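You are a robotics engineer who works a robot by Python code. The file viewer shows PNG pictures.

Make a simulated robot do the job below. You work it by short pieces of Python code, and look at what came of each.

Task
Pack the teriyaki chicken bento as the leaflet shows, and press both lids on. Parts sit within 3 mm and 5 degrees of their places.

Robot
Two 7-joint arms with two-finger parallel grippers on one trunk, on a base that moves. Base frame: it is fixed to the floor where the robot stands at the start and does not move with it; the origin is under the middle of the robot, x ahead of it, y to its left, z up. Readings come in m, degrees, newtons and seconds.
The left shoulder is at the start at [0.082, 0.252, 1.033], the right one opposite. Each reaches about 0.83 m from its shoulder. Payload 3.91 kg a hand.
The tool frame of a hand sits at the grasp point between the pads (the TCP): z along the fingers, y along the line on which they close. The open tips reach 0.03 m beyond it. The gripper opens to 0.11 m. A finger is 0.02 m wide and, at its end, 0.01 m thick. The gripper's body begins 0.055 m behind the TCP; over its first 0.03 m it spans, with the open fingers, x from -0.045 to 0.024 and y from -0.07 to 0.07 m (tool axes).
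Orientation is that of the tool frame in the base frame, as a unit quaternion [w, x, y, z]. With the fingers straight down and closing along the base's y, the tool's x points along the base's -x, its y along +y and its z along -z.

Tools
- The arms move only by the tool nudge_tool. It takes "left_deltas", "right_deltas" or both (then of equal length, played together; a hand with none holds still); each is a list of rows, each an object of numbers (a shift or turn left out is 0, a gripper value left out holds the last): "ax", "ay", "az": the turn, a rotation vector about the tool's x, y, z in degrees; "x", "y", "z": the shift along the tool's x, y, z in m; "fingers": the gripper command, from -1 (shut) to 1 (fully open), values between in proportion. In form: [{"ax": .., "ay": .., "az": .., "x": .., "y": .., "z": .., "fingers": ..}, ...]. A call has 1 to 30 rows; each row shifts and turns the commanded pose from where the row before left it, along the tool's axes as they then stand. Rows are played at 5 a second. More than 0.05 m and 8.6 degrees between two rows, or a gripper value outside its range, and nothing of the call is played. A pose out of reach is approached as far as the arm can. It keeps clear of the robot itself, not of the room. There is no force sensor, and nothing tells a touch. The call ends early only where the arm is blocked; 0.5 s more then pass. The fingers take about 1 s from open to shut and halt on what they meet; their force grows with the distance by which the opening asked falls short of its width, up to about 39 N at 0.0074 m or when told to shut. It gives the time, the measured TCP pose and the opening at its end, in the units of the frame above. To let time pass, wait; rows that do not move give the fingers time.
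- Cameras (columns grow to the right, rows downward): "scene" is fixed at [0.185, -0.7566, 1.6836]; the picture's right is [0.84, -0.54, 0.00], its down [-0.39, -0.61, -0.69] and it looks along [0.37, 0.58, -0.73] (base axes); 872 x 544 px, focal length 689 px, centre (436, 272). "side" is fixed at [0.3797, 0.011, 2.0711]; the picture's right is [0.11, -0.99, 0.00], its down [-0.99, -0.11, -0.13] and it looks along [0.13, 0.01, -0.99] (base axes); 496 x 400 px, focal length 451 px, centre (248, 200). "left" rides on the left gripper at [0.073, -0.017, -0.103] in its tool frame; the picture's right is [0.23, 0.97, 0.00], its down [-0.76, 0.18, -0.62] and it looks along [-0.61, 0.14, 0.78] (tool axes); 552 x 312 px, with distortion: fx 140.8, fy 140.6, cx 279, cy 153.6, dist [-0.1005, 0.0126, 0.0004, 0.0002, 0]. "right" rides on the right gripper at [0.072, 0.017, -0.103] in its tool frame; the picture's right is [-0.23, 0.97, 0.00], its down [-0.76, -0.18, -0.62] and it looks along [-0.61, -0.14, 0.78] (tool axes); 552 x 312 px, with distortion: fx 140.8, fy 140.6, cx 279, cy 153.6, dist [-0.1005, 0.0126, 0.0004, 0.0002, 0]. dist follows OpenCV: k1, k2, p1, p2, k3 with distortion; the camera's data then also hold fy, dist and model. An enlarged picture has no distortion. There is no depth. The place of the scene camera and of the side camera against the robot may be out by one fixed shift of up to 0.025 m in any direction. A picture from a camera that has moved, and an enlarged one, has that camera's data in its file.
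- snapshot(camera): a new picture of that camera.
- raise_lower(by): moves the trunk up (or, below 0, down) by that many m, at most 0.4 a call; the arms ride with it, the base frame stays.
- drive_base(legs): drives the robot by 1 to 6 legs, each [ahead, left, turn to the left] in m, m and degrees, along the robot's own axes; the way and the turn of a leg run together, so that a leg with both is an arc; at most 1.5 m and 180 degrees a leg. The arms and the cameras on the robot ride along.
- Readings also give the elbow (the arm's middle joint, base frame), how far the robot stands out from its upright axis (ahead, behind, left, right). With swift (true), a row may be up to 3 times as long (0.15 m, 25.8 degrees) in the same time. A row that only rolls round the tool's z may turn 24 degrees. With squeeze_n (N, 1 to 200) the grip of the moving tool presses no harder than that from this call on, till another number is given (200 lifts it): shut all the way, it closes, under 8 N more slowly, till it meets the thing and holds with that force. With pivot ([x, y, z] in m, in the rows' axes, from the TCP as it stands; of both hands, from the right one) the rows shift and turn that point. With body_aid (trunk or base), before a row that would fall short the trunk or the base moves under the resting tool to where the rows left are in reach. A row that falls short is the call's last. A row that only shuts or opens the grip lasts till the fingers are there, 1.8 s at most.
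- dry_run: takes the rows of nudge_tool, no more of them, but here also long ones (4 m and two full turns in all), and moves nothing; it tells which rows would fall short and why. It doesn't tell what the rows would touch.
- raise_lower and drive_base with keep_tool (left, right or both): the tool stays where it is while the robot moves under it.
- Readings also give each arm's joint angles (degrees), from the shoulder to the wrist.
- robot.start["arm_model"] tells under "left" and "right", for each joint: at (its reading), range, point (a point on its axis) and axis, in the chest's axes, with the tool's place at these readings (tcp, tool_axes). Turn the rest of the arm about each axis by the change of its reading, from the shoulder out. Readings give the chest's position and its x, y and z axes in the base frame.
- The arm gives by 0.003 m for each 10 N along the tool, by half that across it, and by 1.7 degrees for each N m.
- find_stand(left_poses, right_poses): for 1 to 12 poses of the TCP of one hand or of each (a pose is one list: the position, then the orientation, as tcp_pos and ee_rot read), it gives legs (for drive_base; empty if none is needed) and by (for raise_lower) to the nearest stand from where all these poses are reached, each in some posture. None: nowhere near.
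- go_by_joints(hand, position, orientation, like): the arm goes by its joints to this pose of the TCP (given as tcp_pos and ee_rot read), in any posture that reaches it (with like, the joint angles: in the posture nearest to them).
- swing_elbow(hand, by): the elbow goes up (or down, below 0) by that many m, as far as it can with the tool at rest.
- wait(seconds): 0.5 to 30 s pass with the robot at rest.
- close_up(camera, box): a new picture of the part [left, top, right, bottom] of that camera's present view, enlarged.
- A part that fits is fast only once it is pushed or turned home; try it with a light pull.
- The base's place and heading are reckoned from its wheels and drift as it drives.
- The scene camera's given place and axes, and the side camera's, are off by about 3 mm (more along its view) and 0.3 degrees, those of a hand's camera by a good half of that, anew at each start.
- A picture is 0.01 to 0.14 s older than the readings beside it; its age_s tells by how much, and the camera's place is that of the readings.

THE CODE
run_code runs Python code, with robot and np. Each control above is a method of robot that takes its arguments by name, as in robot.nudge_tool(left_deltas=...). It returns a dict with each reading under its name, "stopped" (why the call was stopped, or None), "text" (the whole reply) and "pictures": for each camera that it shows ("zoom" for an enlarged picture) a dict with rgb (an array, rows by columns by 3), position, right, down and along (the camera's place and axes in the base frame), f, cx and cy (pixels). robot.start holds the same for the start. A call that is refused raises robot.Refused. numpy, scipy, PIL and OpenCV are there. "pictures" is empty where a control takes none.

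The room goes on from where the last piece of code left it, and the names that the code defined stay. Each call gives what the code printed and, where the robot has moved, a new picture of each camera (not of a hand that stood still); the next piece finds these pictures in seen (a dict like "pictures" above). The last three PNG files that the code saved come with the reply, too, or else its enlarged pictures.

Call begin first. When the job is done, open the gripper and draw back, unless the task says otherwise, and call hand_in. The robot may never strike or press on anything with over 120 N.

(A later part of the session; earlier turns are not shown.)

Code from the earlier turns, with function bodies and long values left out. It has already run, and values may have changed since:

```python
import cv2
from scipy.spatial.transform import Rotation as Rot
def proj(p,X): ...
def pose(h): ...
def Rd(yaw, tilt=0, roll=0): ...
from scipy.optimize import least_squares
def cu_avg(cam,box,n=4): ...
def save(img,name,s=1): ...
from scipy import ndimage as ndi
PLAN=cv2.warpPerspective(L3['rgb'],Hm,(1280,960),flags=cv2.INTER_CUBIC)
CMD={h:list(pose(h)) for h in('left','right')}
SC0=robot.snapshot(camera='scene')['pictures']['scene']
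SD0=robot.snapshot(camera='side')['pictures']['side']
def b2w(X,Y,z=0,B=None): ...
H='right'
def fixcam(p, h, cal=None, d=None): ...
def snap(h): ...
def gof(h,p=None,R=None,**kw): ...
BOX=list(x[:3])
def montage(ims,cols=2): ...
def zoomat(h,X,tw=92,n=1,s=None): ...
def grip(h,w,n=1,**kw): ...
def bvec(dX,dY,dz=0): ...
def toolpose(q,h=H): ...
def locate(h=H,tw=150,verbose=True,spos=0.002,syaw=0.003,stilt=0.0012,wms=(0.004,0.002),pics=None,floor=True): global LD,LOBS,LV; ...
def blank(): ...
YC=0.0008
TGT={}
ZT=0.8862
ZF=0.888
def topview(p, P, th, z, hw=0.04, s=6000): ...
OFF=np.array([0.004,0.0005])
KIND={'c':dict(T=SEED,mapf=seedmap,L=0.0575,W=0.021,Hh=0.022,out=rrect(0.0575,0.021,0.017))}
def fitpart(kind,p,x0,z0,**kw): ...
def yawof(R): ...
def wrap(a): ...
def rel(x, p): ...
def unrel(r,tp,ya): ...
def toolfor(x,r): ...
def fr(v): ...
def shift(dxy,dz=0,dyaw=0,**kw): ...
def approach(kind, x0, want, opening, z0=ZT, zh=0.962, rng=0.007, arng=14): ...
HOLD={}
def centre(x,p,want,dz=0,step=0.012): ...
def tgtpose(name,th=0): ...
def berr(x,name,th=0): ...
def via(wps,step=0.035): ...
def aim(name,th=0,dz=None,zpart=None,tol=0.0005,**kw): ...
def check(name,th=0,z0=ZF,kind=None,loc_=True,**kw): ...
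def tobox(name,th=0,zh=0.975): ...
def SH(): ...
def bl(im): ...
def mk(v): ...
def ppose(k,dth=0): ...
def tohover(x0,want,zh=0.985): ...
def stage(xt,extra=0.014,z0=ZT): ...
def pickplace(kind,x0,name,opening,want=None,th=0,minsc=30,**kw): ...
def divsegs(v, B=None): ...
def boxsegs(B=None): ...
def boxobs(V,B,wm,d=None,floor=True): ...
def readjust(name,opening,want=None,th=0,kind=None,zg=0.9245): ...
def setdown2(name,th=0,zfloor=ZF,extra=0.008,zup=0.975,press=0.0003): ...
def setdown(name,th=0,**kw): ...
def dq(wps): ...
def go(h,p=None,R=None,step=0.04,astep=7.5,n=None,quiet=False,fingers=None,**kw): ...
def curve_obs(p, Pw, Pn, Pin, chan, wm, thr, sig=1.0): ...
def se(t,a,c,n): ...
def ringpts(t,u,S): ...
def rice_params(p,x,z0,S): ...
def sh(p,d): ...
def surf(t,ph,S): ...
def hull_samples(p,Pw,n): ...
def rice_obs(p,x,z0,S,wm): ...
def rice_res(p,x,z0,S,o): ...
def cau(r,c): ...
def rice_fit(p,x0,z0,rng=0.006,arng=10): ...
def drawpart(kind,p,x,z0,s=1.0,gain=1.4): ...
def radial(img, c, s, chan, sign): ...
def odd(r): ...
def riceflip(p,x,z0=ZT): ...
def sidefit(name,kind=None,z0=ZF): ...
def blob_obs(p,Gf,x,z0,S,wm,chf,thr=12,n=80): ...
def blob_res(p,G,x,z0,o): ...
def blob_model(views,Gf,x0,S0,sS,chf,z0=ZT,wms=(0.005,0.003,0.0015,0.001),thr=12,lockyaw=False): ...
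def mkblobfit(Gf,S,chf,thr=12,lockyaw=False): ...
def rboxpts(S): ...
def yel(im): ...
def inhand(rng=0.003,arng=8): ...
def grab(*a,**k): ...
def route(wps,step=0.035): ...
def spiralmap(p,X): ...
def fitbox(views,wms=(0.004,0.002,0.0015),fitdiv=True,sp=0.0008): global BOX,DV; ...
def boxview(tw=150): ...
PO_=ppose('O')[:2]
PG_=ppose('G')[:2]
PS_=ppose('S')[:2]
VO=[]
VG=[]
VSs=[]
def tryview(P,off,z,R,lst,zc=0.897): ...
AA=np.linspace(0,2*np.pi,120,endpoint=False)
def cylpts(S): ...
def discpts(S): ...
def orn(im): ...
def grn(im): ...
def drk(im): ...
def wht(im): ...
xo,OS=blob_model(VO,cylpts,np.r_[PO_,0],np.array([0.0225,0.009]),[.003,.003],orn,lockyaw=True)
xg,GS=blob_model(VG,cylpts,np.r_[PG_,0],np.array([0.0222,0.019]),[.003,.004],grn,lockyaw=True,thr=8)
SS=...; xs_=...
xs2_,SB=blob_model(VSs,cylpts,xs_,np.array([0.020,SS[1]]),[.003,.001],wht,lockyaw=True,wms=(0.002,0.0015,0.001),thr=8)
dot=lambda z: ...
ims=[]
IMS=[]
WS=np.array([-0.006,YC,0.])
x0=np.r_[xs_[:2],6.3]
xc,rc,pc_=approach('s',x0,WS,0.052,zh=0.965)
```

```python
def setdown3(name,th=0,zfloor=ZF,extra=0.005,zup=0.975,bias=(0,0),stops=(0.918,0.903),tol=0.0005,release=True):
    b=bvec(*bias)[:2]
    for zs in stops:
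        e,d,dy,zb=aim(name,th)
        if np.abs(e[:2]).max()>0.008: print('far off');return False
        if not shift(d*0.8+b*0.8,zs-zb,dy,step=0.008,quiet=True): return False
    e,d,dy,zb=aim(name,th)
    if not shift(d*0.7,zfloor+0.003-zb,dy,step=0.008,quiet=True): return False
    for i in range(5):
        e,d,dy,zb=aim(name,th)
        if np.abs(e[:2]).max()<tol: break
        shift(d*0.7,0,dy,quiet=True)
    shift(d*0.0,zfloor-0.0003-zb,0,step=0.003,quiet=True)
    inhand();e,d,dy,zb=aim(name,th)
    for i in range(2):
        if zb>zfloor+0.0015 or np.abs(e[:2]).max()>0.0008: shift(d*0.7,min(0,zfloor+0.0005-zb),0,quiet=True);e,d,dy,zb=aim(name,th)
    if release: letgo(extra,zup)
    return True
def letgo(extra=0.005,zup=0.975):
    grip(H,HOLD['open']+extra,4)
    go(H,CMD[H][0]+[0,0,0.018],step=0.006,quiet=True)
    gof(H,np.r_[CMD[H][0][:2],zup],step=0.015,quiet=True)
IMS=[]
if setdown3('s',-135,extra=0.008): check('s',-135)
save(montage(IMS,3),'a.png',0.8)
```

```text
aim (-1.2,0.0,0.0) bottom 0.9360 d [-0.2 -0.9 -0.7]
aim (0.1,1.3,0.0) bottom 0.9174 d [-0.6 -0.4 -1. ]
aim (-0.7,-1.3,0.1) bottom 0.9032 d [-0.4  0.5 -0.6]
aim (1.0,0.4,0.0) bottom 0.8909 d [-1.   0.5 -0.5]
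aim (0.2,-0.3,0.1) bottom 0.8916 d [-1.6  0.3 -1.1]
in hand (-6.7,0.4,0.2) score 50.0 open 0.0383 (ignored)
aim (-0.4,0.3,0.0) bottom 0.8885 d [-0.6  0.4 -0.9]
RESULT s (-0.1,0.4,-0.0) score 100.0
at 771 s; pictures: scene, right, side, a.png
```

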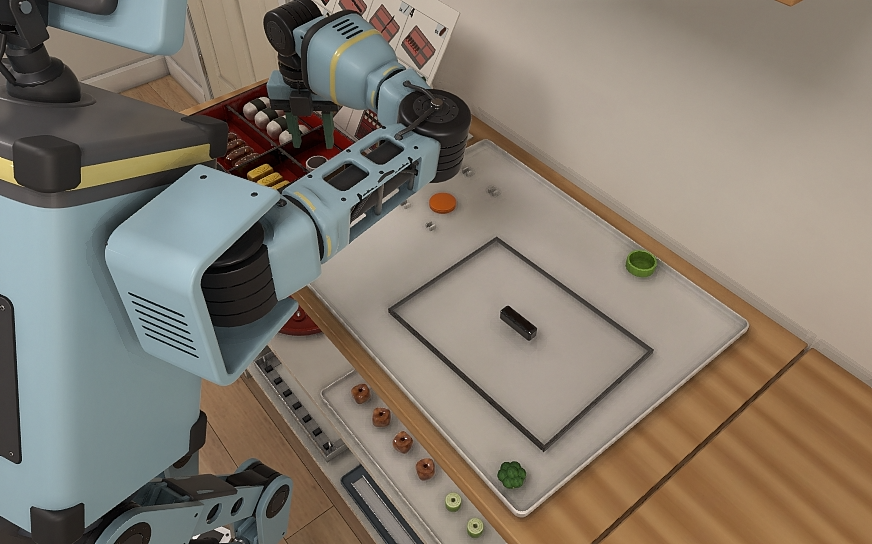

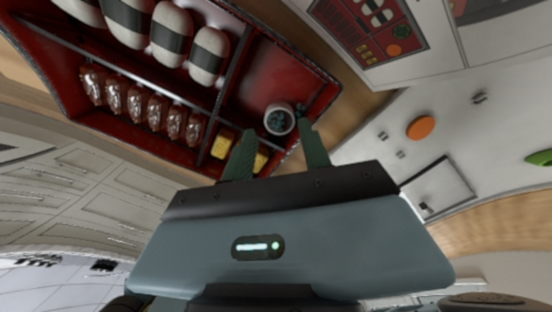

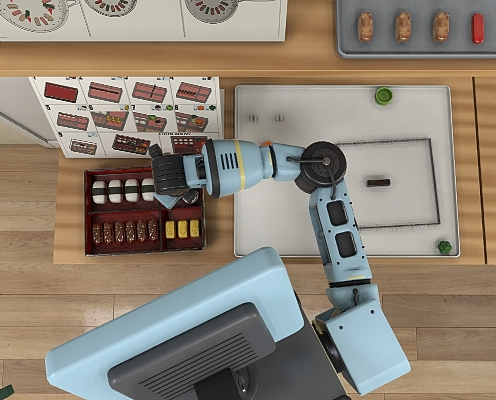

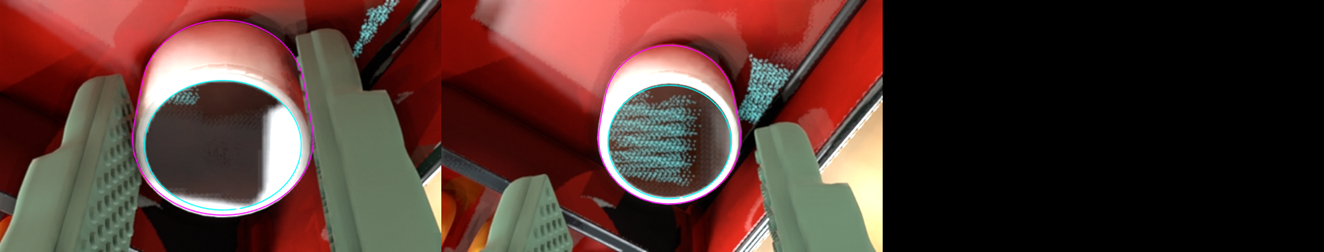

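```python
def harm(chan,c,s,r0,r1,sign=1,n=360):
    A=np.linspace(0,2*np.pi,n,endpoint=False);rr=np.arange(r0,r1,0.05)
    v=ndi.map_coordinates(chan,[c[1]-np.outer(np.cos(A),rr)*s[1],c[0]-np.outer(np.sin(A),rr)*s[0]],order=1)
    prof=v.mean(1)*sign;F=np.fft.rfft(prof-prof.mean())/n;k=np.argsort(-np.abs(F[4:]))[:3]+4
    return [(int(i),round(abs(F[i]),1),round(float(np.degrees(-np.angle(F[i]))/i),1)) for i in k]
cg=(642.5+TGT['g'][0]*3828,482.5-TGT['g'][1]*3812)
print('plan cup',harm(PLAN[...,0].astype(float),cg,(3.828,3.812),22.3,23.8,-1))
print('plan florets',harm(PLAN[...,1].astype(float)-PLAN[...,2],cg,(3.828,3.812),15.5,18.5,-1))
xx,_=fitpart('g',VG[2],xg,ZT);im=topview(VG[2],xx[:2],0,ZT+GS[1],hw=0.03,s=8000)
print('cup',harm(grn(im),(240,240),(8,8),21.8,23.5,1))
pl=cv2.warpAffine(PLAN,np.array([[8/3.828,0,240-cg[0]*8/3.828],[0,8/3.812,240-cg[1]*8/3.812]]),(480,480),flags=cv2.INTER_CUBIC)
pb_=ppose('B');c=proj(SD0,np.r_[pb_[:2]-OFF,0.925]);z=cu_avg('side',[c[0]-20,c[1]-16,c[0]+20,c[1]+16],2);z['position']=z['position']+[OFF[0],OFF[1],-0.018]
ib=topview(z,pb_[:2],0,0.905,hw=0.03,s=8000)
save(montage([np.clip(pl*2.2,0,255).astype(np.uint8),im,ib],3),'a.png')
```

```text
plan cup [(20, np.float64(1.6), 0.1), (5, np.float64(0.7), 2.9), (17, np.float64(0.4), -8.0)]
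plan florets [(6, np.float64(5.4), 29.9), (12, np.float64(0.9), -14.1), (8, np.float64(0.7), 12.2)]
cup [(20, np.float32(4.0), -1.6), (21, np.float32(0.8), 5.9), (19, np.float32(0.5), 0.6)]
at 771 s; pictures: a.png
```

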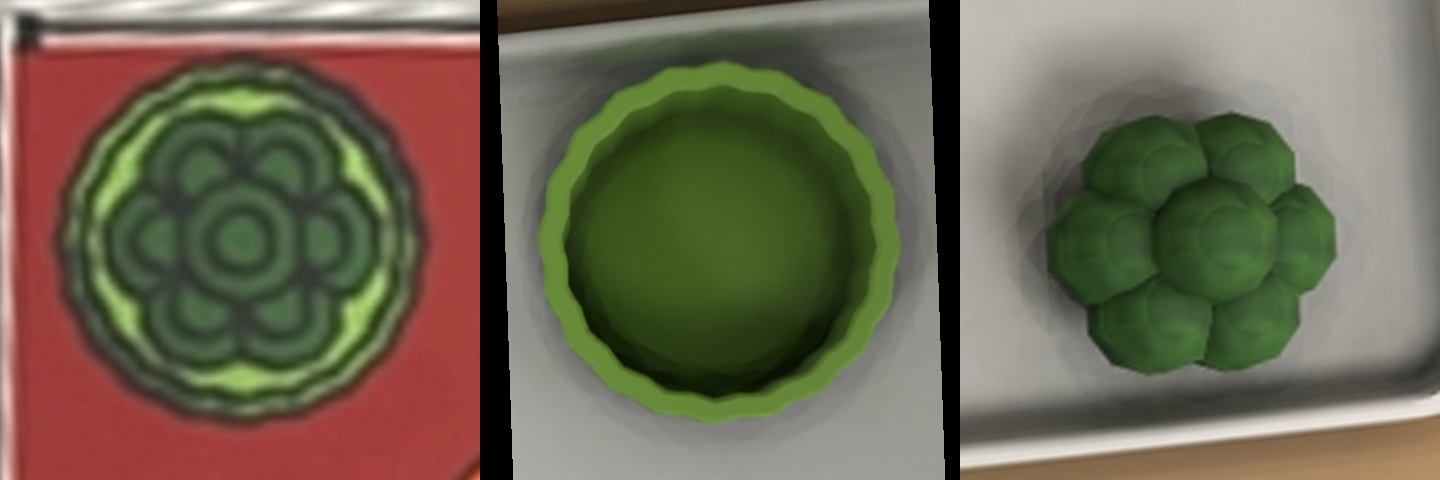

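```python
IMS=[];WG=np.array([-0.0065,YC,0.]);x0=np.r_[xg[:2],43.4]
if tohover(x0,WG):
    xc,rc,pc_=approach('g',x0,WG,0.054,zh=0.96)
    if grab('g',xc,pc_,WG,zg=0.9262) and abs(HOLD['open']-0.044)<0.003:
        print('dz',HOLD['dz'])
        if tobox('g',th=45):
            inhand();e,d,dy,zb=aim('g',45);locate()
save(montage(IMS,3),'a.png',0.7)
```

```text
seen (856.4,-302.2,43.4) score 100.0 rel (-7.7,-0.7,0.1)
down (-5.9,-0.0,-0.0) score 100.0 z 0.9276 cmd 0.9271
shut 0.0447 (-5.7,0.4,-0.0) score 73.4
in hand (-5.7,0.4,-0.0) score 74.7 open 0.0447 
dz 0.041327037314776605
in hand (-5.7,0.6,-0.0) score 74.4 open 0.0447 
aim (-1.3,1.5,0.3) bottom 0.9305 d [ 0.6 -0.1  0.1]
locate: d [ 0.6 -0.1  0.1 -0.5  2.9  0.2] n [22, 35, 37, 17, 12, 20, 63, 60] med 0.2
at 791 s; pictures: scene, right, side, a.png
```

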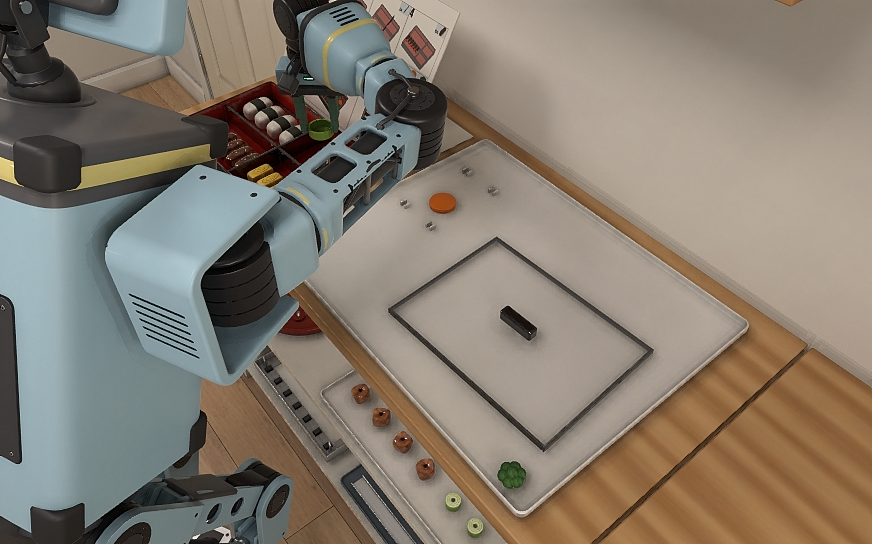

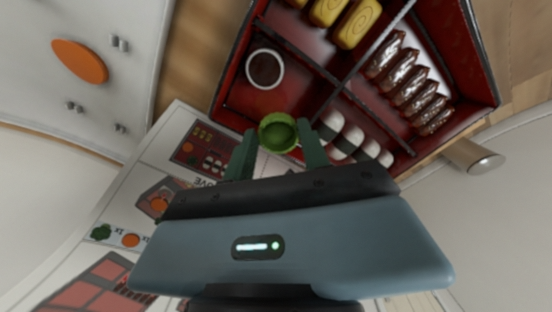

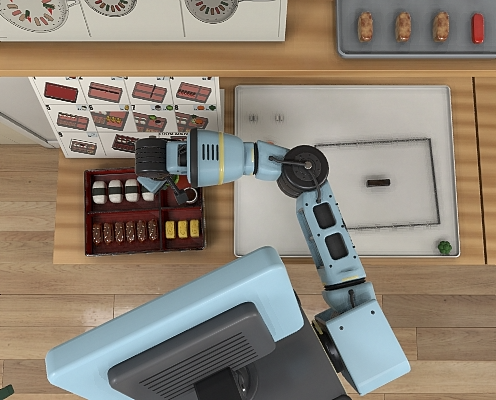

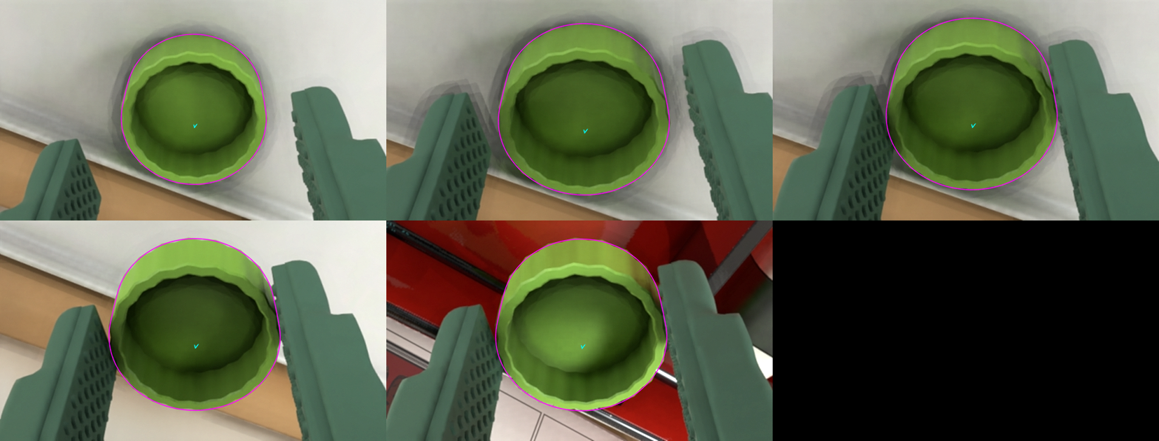

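```python
IMS=[]
if setdown3('g',45,extra=0.004,bias=(0.001,-0.001),stops=(0.921,0.912,0.900)): check('g',45);check('s',-135,loc_=False)
save(montage(IMS,3),'a.png',0.8)
```

```text
aim (-1.3,1.5,0.3) bottom 0.9305 d [ 0.6 -0.1  0.1]
aim (0.7,-1.3,0.3) bottom 0.9229 d [1.1 0.3 0.3]
aim (1.3,-1.6,0.2) bottom 0.9128 d [ 1.7  1.  -0.6]
aim (1.8,-0.9,-0.1) bottom 0.8996 d [ 1.5 -0.4 -0.3]
aim (0.2,-1.0,-0.3) bottom 0.8911 d [ 0.8  0.3 -0.2]
aim (0.1,-1.4,-0.3) bottom 0.8915 d [ 0.8  0.2 -0.1]
aim (0.1,0.3,-0.2) bottom 0.8906 d [ 1.6  0.8 -0.4]
in hand (-5.6,0.6,-0.0) score 48.7 open 0.0447 (ignored)
aim (-0.7,0.8,-0.3) bottom 0.8890 d [ 0.5  1.5 -0.8]
aim (-0.6,0.7,-0.2) bottom 0.8889 d [ 0.4  1.5 -0.8]
RESULT g (-0.5,1.3,-0.0) score 78.5
RESULT s (-1.1,1.4,0.0) score 100.0
at 799 s; pictures: scene, right, side, a.png
```

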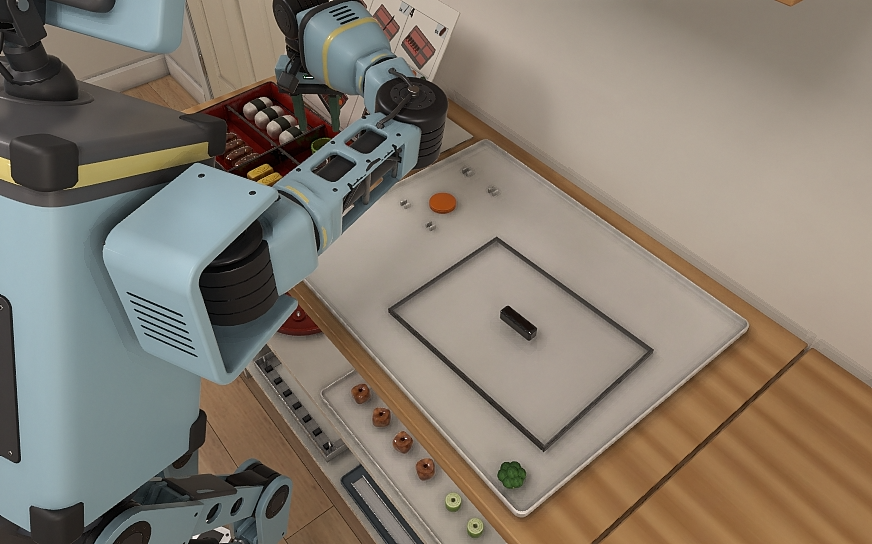

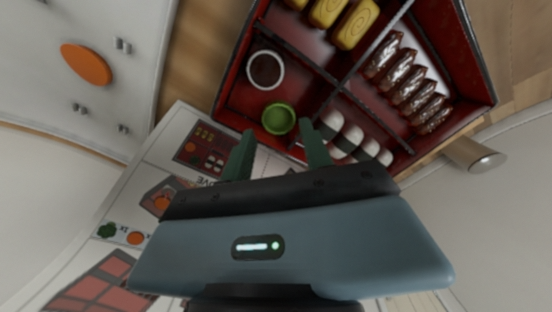

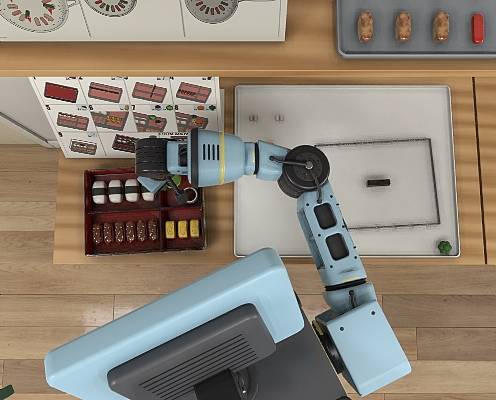

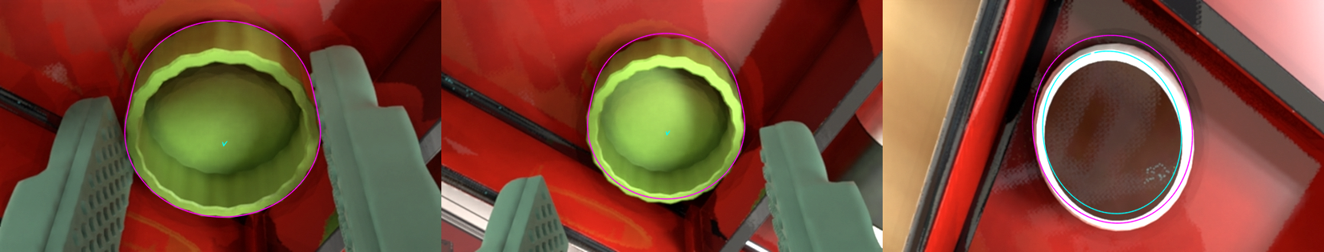

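```python
def survey(poses,items,fitdiv=True):
    VS=[];ZS=[]
    for X,Y,z,ya in poses:
        if not route([(np.r_[CMD[H][0][:2],max(CMD[H][0][2],1.0)],None),(b2w(X,Y,z),Rd(ya))]): continue
        VS.append(boxview());s=snap(H);zz={}
        for name,kind,th,z0 in items:
            c=proj(s,b2w(*TGT[name],z0+0.015))
            if 25<c[0]<527 and 15<c[1]<170: zz[name,kind]=zoomat(H,b2w(*TGT[name],z0+0.015),92,2,s=s)
        ZS.append(zz)
    ds=fitbox(VS,fitdiv=fitdiv);out={}
    for name,kind,th,z0 in items:
        L=[]
        for zz,d in zip(ZS,ds):
            if (name,kind) in zz:
                p=fixcam(zz[name,kind],H,None,d)
                try: x,sc=fitpart(kind,p,tgtpose(name,th),z0,rng=0.004,arng=6)
                except Exception as ex: continue
                L.append((berr(x,name,th),sc))
        out[name,kind]=L;print(name,kind,' '.join(fr(e)+'%.0f'%sc for e,sc in L))
    return out,VS,ZS,ds
grip(H,0.11,1)
o,VS,ZS,ds=survey([(0.08,0.07,1.03,25),(0.04,0.04,1.03,110),(0.08,-0.01,1.03,200),(0.11,0.03,1.03,262)],[('s','s',0,ZF),('g','g',0,ZF)]+[(f't{k}','T',0,ZF) for k in range(3)])
blank()
```

```text
BOX [0.4801 0.2884 9.5232] DV [  0.3   0.3  39.7  39.4 922.3   4.6] med 0.12
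[[-0.4  0.3  0.6  0.4  0.1 -1.6]
 [ 0.4 -0.   0.4  0.5  0.4  0.2]
 [ 0.2 -0.3 -0.4 -0.   0.5  0.4]
 [-0.3  0.  -0.   0.6  0.6  1. ]]
s s (-0.9,1.0,-0.0)100 (-1.0,1.0,0.0)100 (-0.5,1.0,-0.0)100 (-0.5,0.9,0.0)100
g g (-0.5,0.9,-0.0)82 (-1.0,1.0,-0.0)75 (-0.1,0.6,0.0)100 (-0.0,0.6,-0.0)92
t0 T (-0.9,0.4,-0.5)30 (-0.6,0.8,-0.2)27 (-0.9,0.6,-0.1)30
t1 T (0.3,0.1,-1.2)29 (0.3,0.4,-0.6)26 (0.1,0.2,-0.9)28
t2 T (-0.3,0.5,-1.3)28 (-0.1,0.7,-1.4)25 (-0.4,0.6,-1.2)26
at 810 s; pictures: scene, right, side
```

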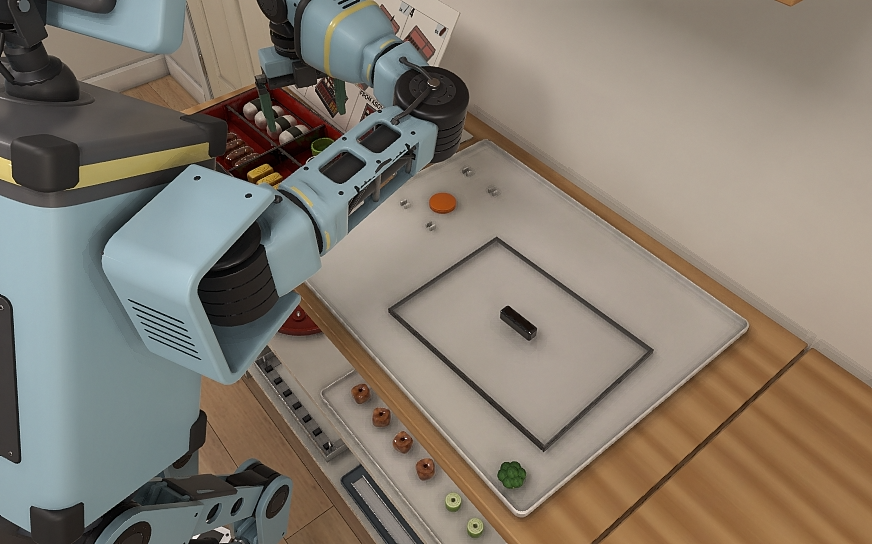

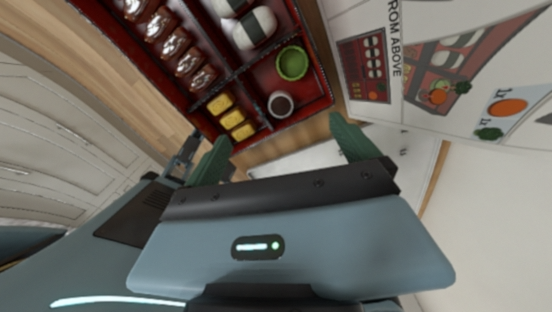

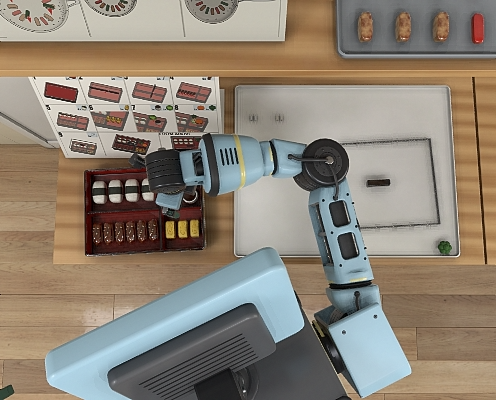

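```python
IMS=[];WO=np.array([-0.0062,YC,0.]);x0=np.r_[xo[:2],150.]
TGT['o']=(TGT['s'][0]-0.0007,TGT['s'][1]+0.001)
if tohover(x0,WO):
    xc,rc,pc_=approach('o',x0,WO,0.056,zh=0.955)
    if grab('o',xc,pc_,WO,zg=0.9185,force=10) and abs(HOLD['open']-0.045)<0.003:
        print('dz',HOLD['dz'])
        xy,ya=toolfor(tgtpose('o',-135),HOLD['r']);xy2=xy+bvec(0.012,-0.012)[:2]
        if route([((0.55,0.02,0.995),None),((*xy2,0.995),Rd(ya)),((*xy2,0.985),Rd(ya))]):
            inhand();check('s',-135)
save(montage(IMS,3),'a.png',0.7)
```

```text
seen (674.6,-10.2,150.0) score 93.8 rel (-5.4,-0.1,-0.3)
down (-4.8,2.4,-0.3) score 91.2 z 0.9176 cmd 0.9176
down (-6.0,0.0,-0.2) score 93.8 z 0.9181 cmd 0.9176
shut 0.0456 (-6.5,0.9,0.0) score 71.2
in hand (-6.6,0.9,0.0) score 72.5 open 0.0456 
dz 0.03154882955728877
in hand (-6.6,0.6,0.0) score 66.2 open 0.0456 
RESULT s (-0.8,0.6,-0.0) score 86.2
at 829 s; pictures: scene, right, side, a.png
```

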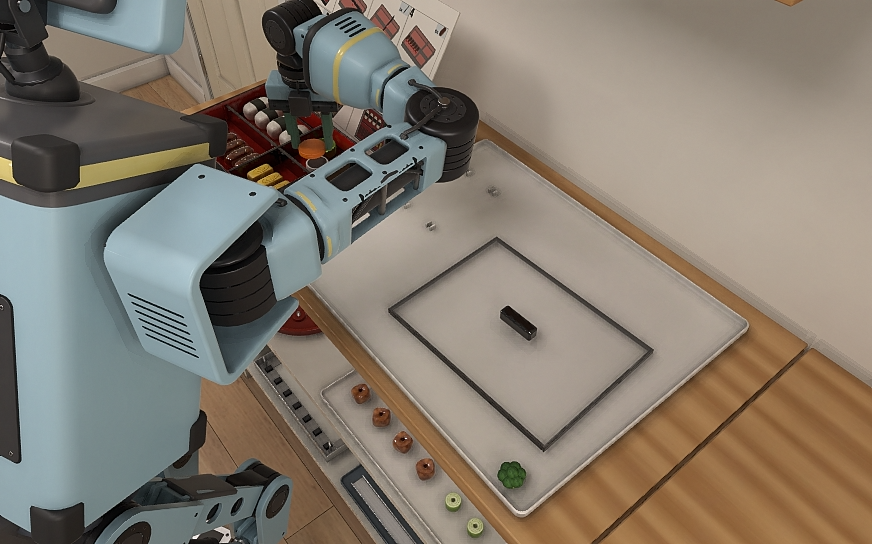

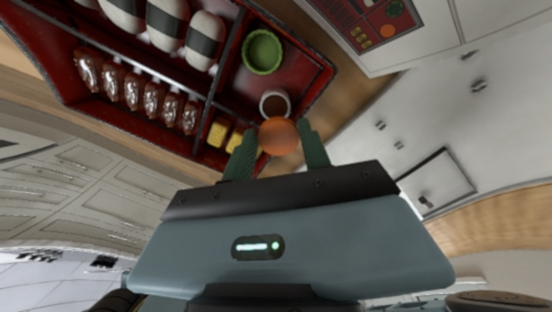

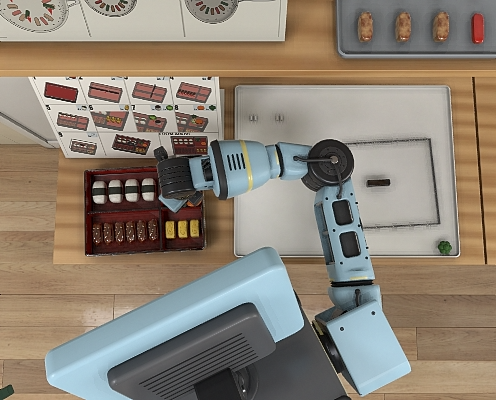

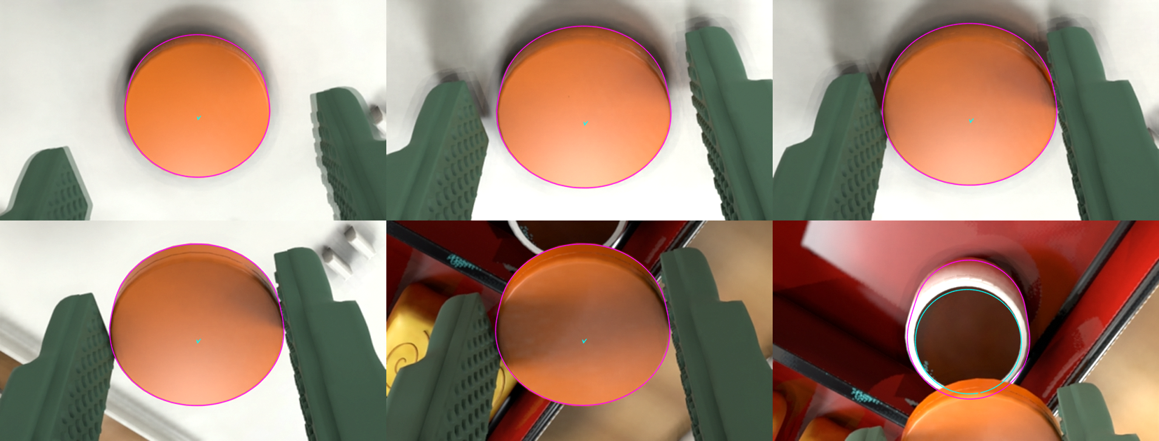

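```python
TGT['o']=(TGT['s'][0]-0.00075,TGT['s'][1]+0.0008);HOLD['r']=np.array([-0.0066,0.0008,0.0])
KIND['S']=dict(fit=mkblobfit(cylpts,SB,lambda im:np.minimum(im[...,2].astype(np.float32),120),thr=10,lockyaw=True),L=0.04,Hh=0.024,out=discpts(SS),body=cylpts(SB))
IMS=[]
for zs in(0.938,0.926,0.917):
    e,d,dy,zb=aim('o',-135);shift(d*0.8,zs-zb,dy,step=0.008,quiet=True)
for i in range(5):
    e,d,dy,zb=aim('o',-135)
    if np.abs(e[:2]).max()<0.0004 and zb<0.9155: break
    shift(d*0.7,(0.9145-zb) if zb>0.9155 else 0,0,quiet=True)
p=fixcam(zoomat(H,b2w(*TGT['o'],0.908),92,3),H,None,LD)
xcup,sc=fitpart('S',p,tgtpose('o'),ZF,rng=0.003);tp,tR=toolpose(p);xl,sl=fitpart('o',p,unrel(HOLD['r'],tp,yawof(tR)),tp[2]-HOLD['dz'],rng=0.003)
print('cup',fr(berr(xcup,'o')),sc,'lid',fr(berr(xl,'o')),sl)
save(montage([drawpart('S',p,xcup,ZF),drawpart('o',p,xl,tp[2]-HOLD['dz'])]),'a.png',1.2)
c=proj(SC0,b2w(*TGT['o'],0.93));save(cu_avg('scene',[c[0]-45,c[1]-30,c[0]+45,c[1]+30],2)['rgb'],'b.png')
```

```text
aim (12.8,-11.1,0.0) bottom 0.9548 d [-0.9  0.1  0. ]
aim (1.5,-2.7,0.0) bottom 0.9369 d [-0.3  0.8 -0.4]
aim (1.0,0.8,-0.1) bottom 0.9246 d [-0.5 -0.2 -0.1]
aim (-0.0,0.2,-0.0) bottom 0.9185 d [-0.6 -0.3  0.6]
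aim (-0.1,0.1,0.0) bottom 0.9142 d [-0.4 -0.5  0.6]
cup (0.3,-0.7,-0.0) 39.189189189189186 lid (-0.2,0.1,-135.0) 75.0
at 832 s; pictures: scene, right, side, a.png, b.png
```

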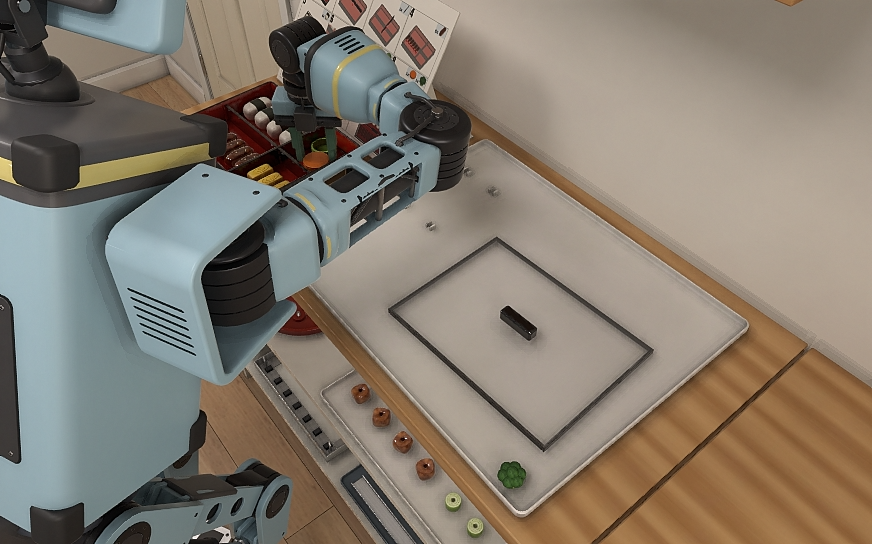

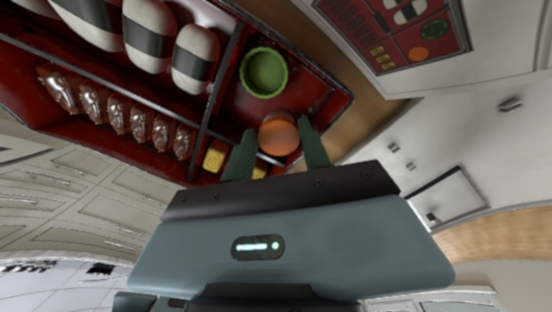

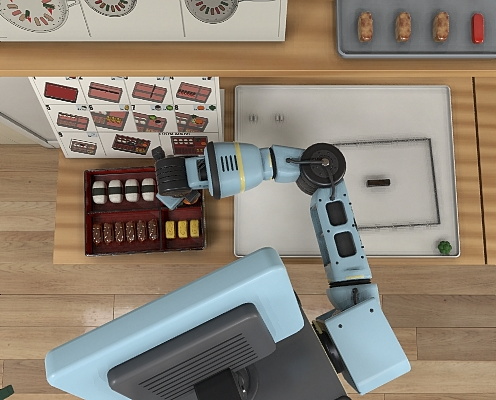

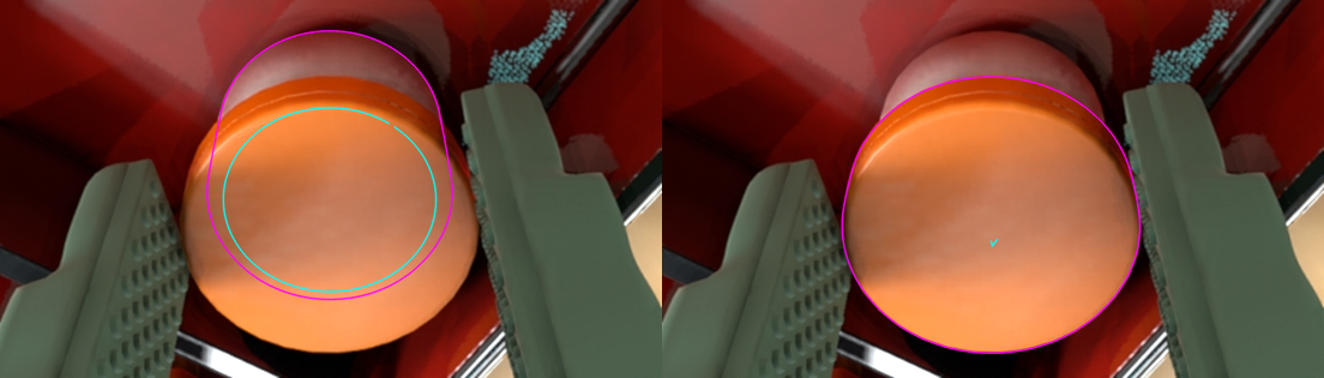

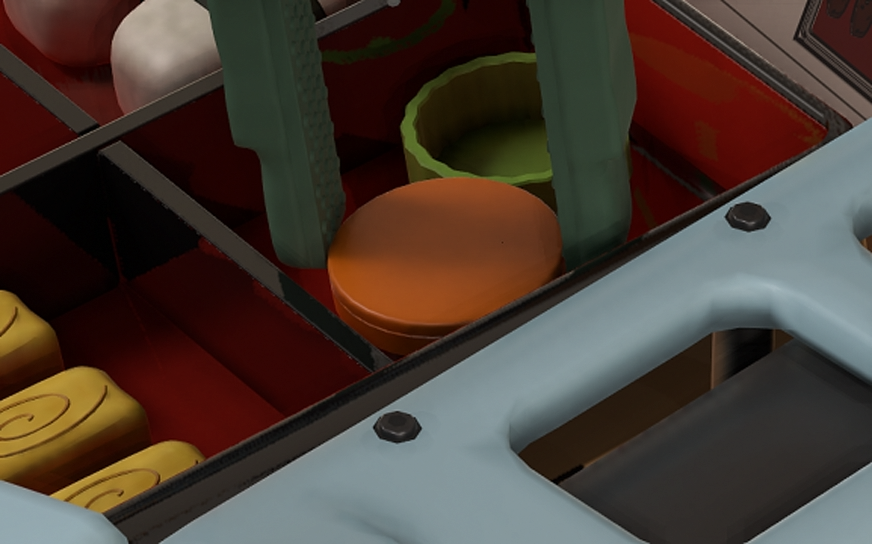

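```python
IMS=[]
def lidstate():
    e,d,dy,zb=aim('o',-135);print('   cmd bottom %.4f'%(CMD[H][0][2]-HOLD['dz']),'ang',np.round(np.degrees((pose(H)[1]*CMD[H][1].inv()).as_rotvec()),1));return e,d,zb
shift(bvec(0.0002,-0.0003)[:2],-0.0025,quiet=True);e,d,zb=lidstate()
for i in range(4):
    shift([0,0],-0.002,quiet=True);e,d,zb=lidstate()
    if zb-(CMD[H][0][2]-HOLD['dz'])>0.0025: break
p=fixcam(zoomat(H,b2w(*TGT['o'],0.908),92,3),H,None,LD)
xcup,sc=fitpart('S',p,tgtpose('o'),ZF,rng=0.003);tp,tR=toolpose(p);xl,sl=fitpart('o',p,unrel(HOLD['r'],tp,yawof(tR)),tp[2]-HOLD['dz'],rng=0.003)
print('cup',fr(berr(xcup,'o')),sc,'lid',fr(berr(xl,'o')),sl,fr(rel(xl,p)))
save(montage([drawpart('S',p,xcup,ZF),drawpart('o',p,xl,tp[2]-HOLD['dz'])]),'a.png',1.0)
save(cu_avg('scene',[c[0]-45,c[1]-30,c[0]+45,c[1]+30],2)['rgb'],'b.png')
```

```text
aim (-0.1,-1.3,-0.0) bottom 0.9121 d [-1.1 -0.2 -0.1]
   cmd bottom 0.9123 ang [ 0.   0.1 -0.1]
aim (-0.1,-1.3,0.0) bottom 0.9100 d [-0.3  0.4  0.5]
   cmd bottom 0.9103 ang [ 0.   0.1 -0.1]
aim (-0.1,-1.2,0.0) bottom 0.9094 d [-0.6  0.1  0.1]
   cmd bottom 0.9083 ang [ 0.   0.1 -0.1]
aim (-0.2,-1.2,0.0) bottom 0.9084 d [-0.8  0.2 -0.2]
   cmd bottom 0.9063 ang [ 0.   0.1 -0.1]
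aim (-0.1,-1.7,0.0) bottom 0.9078 d [-1.6  0.4 -0.3]
   cmd bottom 0.9043 ang [ 0.2  0.1 -0.1]
cup (0.9,-2.3,-0.0) 31.08108108108108 lid (-0.1,-2.5,-135.0) 65.0 (-7.2,0.2,0.0)
at 834 s; pictures: scene, right, side, a.png, b.png
```

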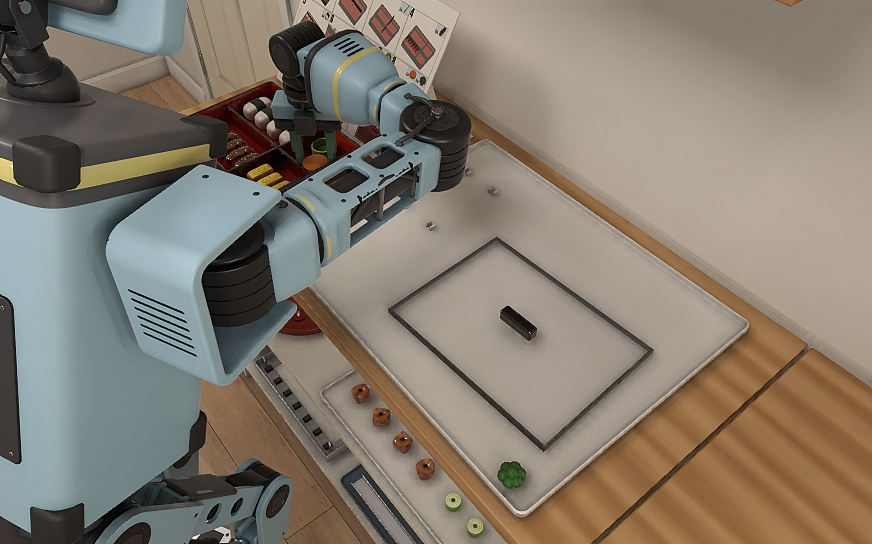

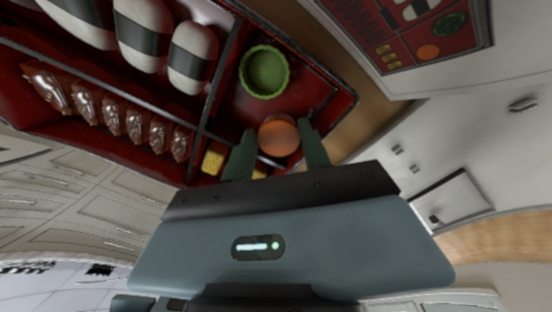

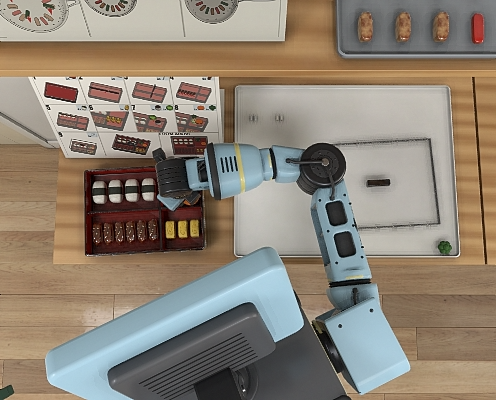

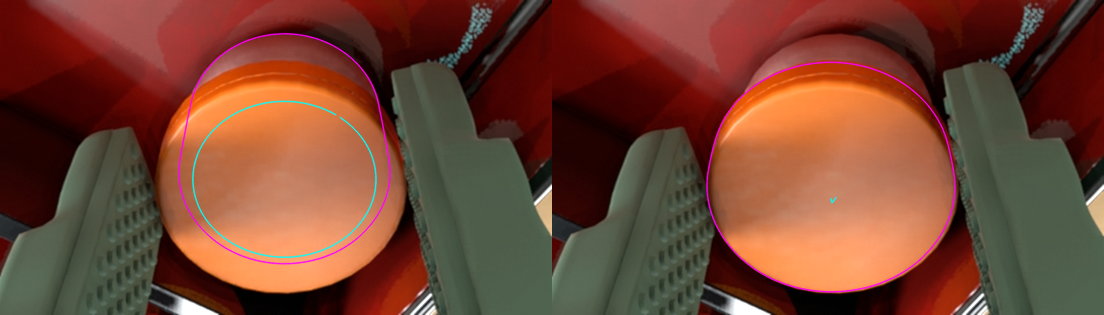

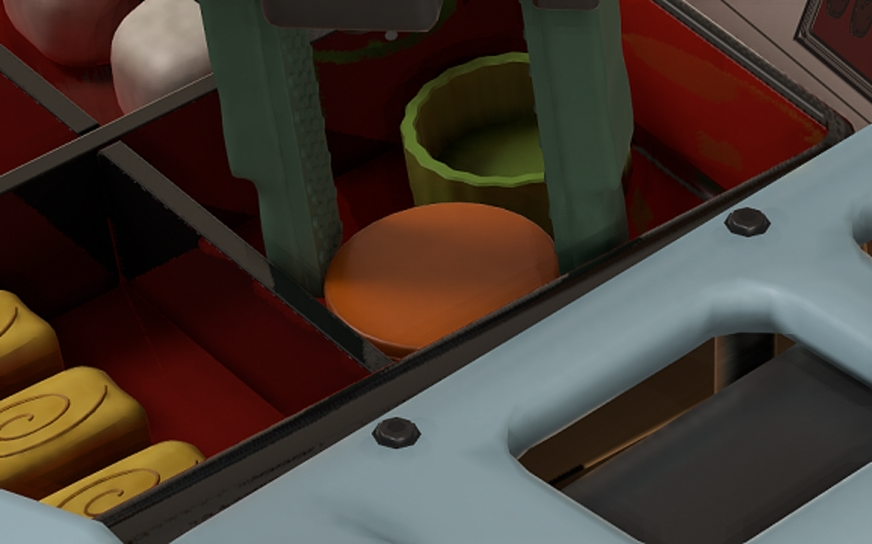

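```python
shift([0,0],0.003,quiet=True);lidstate()
letgo(0.0035,0.972)
def lid6(pics,x0,z0,kind='o',chf=orn):
    # centre, height and tilt of the lid from several located pictures
    G=cylpts(OS);v=np.r_[x0[:2],z0,0,0]
    def W(v): return Rot.from_rotvec([v[3],v[4],0]).apply(G-[0,0,0.005])+[v[0],v[1],v[2]+0.005]
    for wm in(0.003,0.0015,0.001):
        obs=[]
        for p in pics:
            Gw=W(v);i,j,k=hull_samples(p,Gw,80);ok,e,nn,sc=curve_obs(p,Gw[i],Gw[i]+(Gw[j]-Gw[k])*0.1,np.tile(Gw.mean(0),(len(i),1)),chf(p['rgb']),wm,12);obs.append((p,i[ok],e[ok],nn[ok],sc))
        f=lambda v:np.r_[cau(np.concatenate([((proj(p,W(v)[i]).reshape(-1,2)-e)*nn).sum(1)/sc for p,i,e,nn,sc in obs]),0.0003),v[3:]*0.002]
        v=least_squares(f,v,x_scale=[1e-3,1e-3,1e-3,.03,.03]).x
    print('lid at',fr(berr(np.r_[v[:2],BOX[2]],'s')),'bottom %.4f'%v[2],'tilt',np.round(np.degrees(v[3:]),1),'med',round(np.median(np.abs(f(v)))*1000,2));return v
def lidviews(yaws=(234.6,150,54.6),z=0.985):
    VS=[];Z=[]
    for ya in yaws:
        o=Rd(ya).apply([-0.015,0,0])
        if route([(b2w(*TGT['s'],z)+o,Rd(ya))]):
            VS.append(boxview());Z.append(zoomat(H,b2w(*TGT['s'],0.912),92,3))
    ds=fitbox(VS,fitdiv=False);return [fixcam(p,H,None,d) for p,d in zip(Z,ds)]
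grip(H,0.09,3)
LP=lidviews();v0=lid6(LP,tgtpose('s'),0.908)
save(montage([drawpart('o',p,np.r_[v0[:2],0],v0[2]) for p in LP],3),'a.png',0.8)
```

```text
aim (-0.1,-1.7,0.0) bottom 0.9075 d [-1.5  0.3 -0.6]
   cmd bottom 0.9073 ang [-0.   0.2 -0.1]
BOX [0.4806 0.2884 9.5129] DV [  0.3   0.3  39.7  39.4 922.3   4.6] med 0.15
[[-0.7 -0.2 -0.1  0.9 -0.3  0.3]
 [ 0.4  0.3 -0.9 -0.3  0.1 -1.1]
 [ 0.3 -0.1  0.3 -0.5 -0.5  0.5]]
lid at (-0.7,-1.7,0.0) bottom 0.9084 tilt [-5.1  2. ] med 0.17
at 845 s; pictures: scene, right, side, a.png
```

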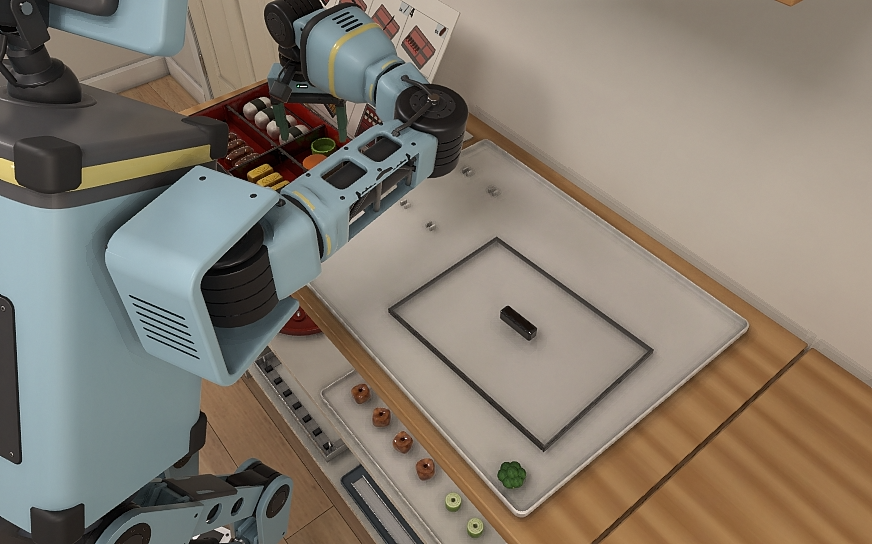

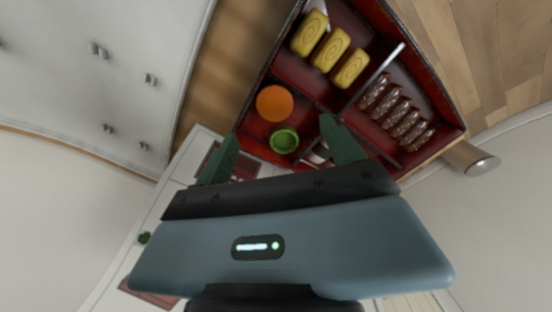

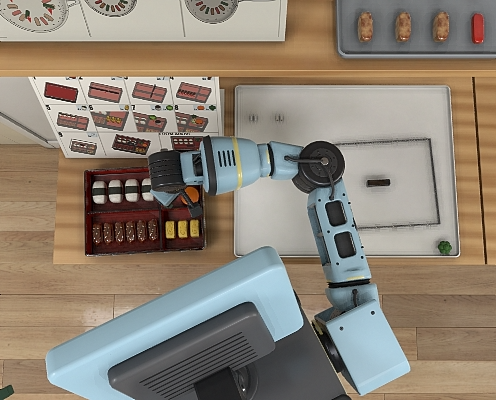

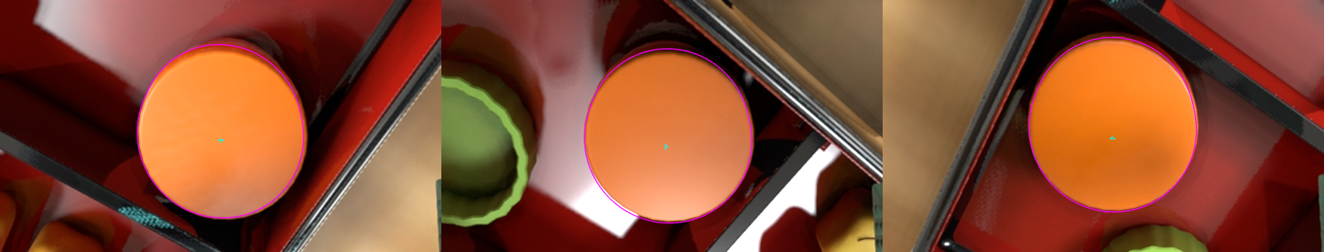

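```python
LQ=[]
for ya,tl,off in[(234.6,-30,(0.012,-0.012)),(189.5,-25,(0,-0.015)),(9.5,-25,(0,0.0))]:
    Pt=b2w(TGT['s'][0]+off[0],TGT['s'][1]+off[1],0.985)
    if ya!=189.5: route([(Pt+[0,0,0.01],Rd(ya))])
    if dq([(Pt,Rd(ya,tl))]) and gof(H,Pt,Rd(ya,tl),quiet=True):
        locate(verbose=True);LQ.append(fixcam(zoomat(H,b2w(*TGT['s'],0.91),70,3),H,None,LD))
route([((0.55,-0.1,1.0),Rd(20)),((0.55,-0.42,1.0),Rd(0))])
c=proj(SC0,b2w(*TGT['s'],0.93));zsc=cu_avg('scene',[c[0]-45,c[1]-30,c[0]+45,c[1]+30],3)
save(montage([np.clip(p['rgb']*1.5,0,255).astype(np.uint8) for p in LQ],2),'a.png',1.2);save(zsc['rgb'],'b.png')
```

```text
every row is in reach
locate: d [-0.4 -1.1  0.5 -0.3 -1.5 -1. ] n [5, 58, 47, 0, 0, 15, 33, 0] med 0.13
every row is in reach
locate: d [ 0.8  0.3  0.6 -0.7 -1.4 -0.5] n [94, 77, 27, 66, 0, 0, 15, 6] med 0.17
every row is in reach
locate: d [ 2.2 -0.4  0.4 -0.7  0.4 -1.5] n [60, 48, 0, 22, 15, 21, 0, 3] med 0.18
at 868 s; pictures: scene, right, side, a.png, b.png
```

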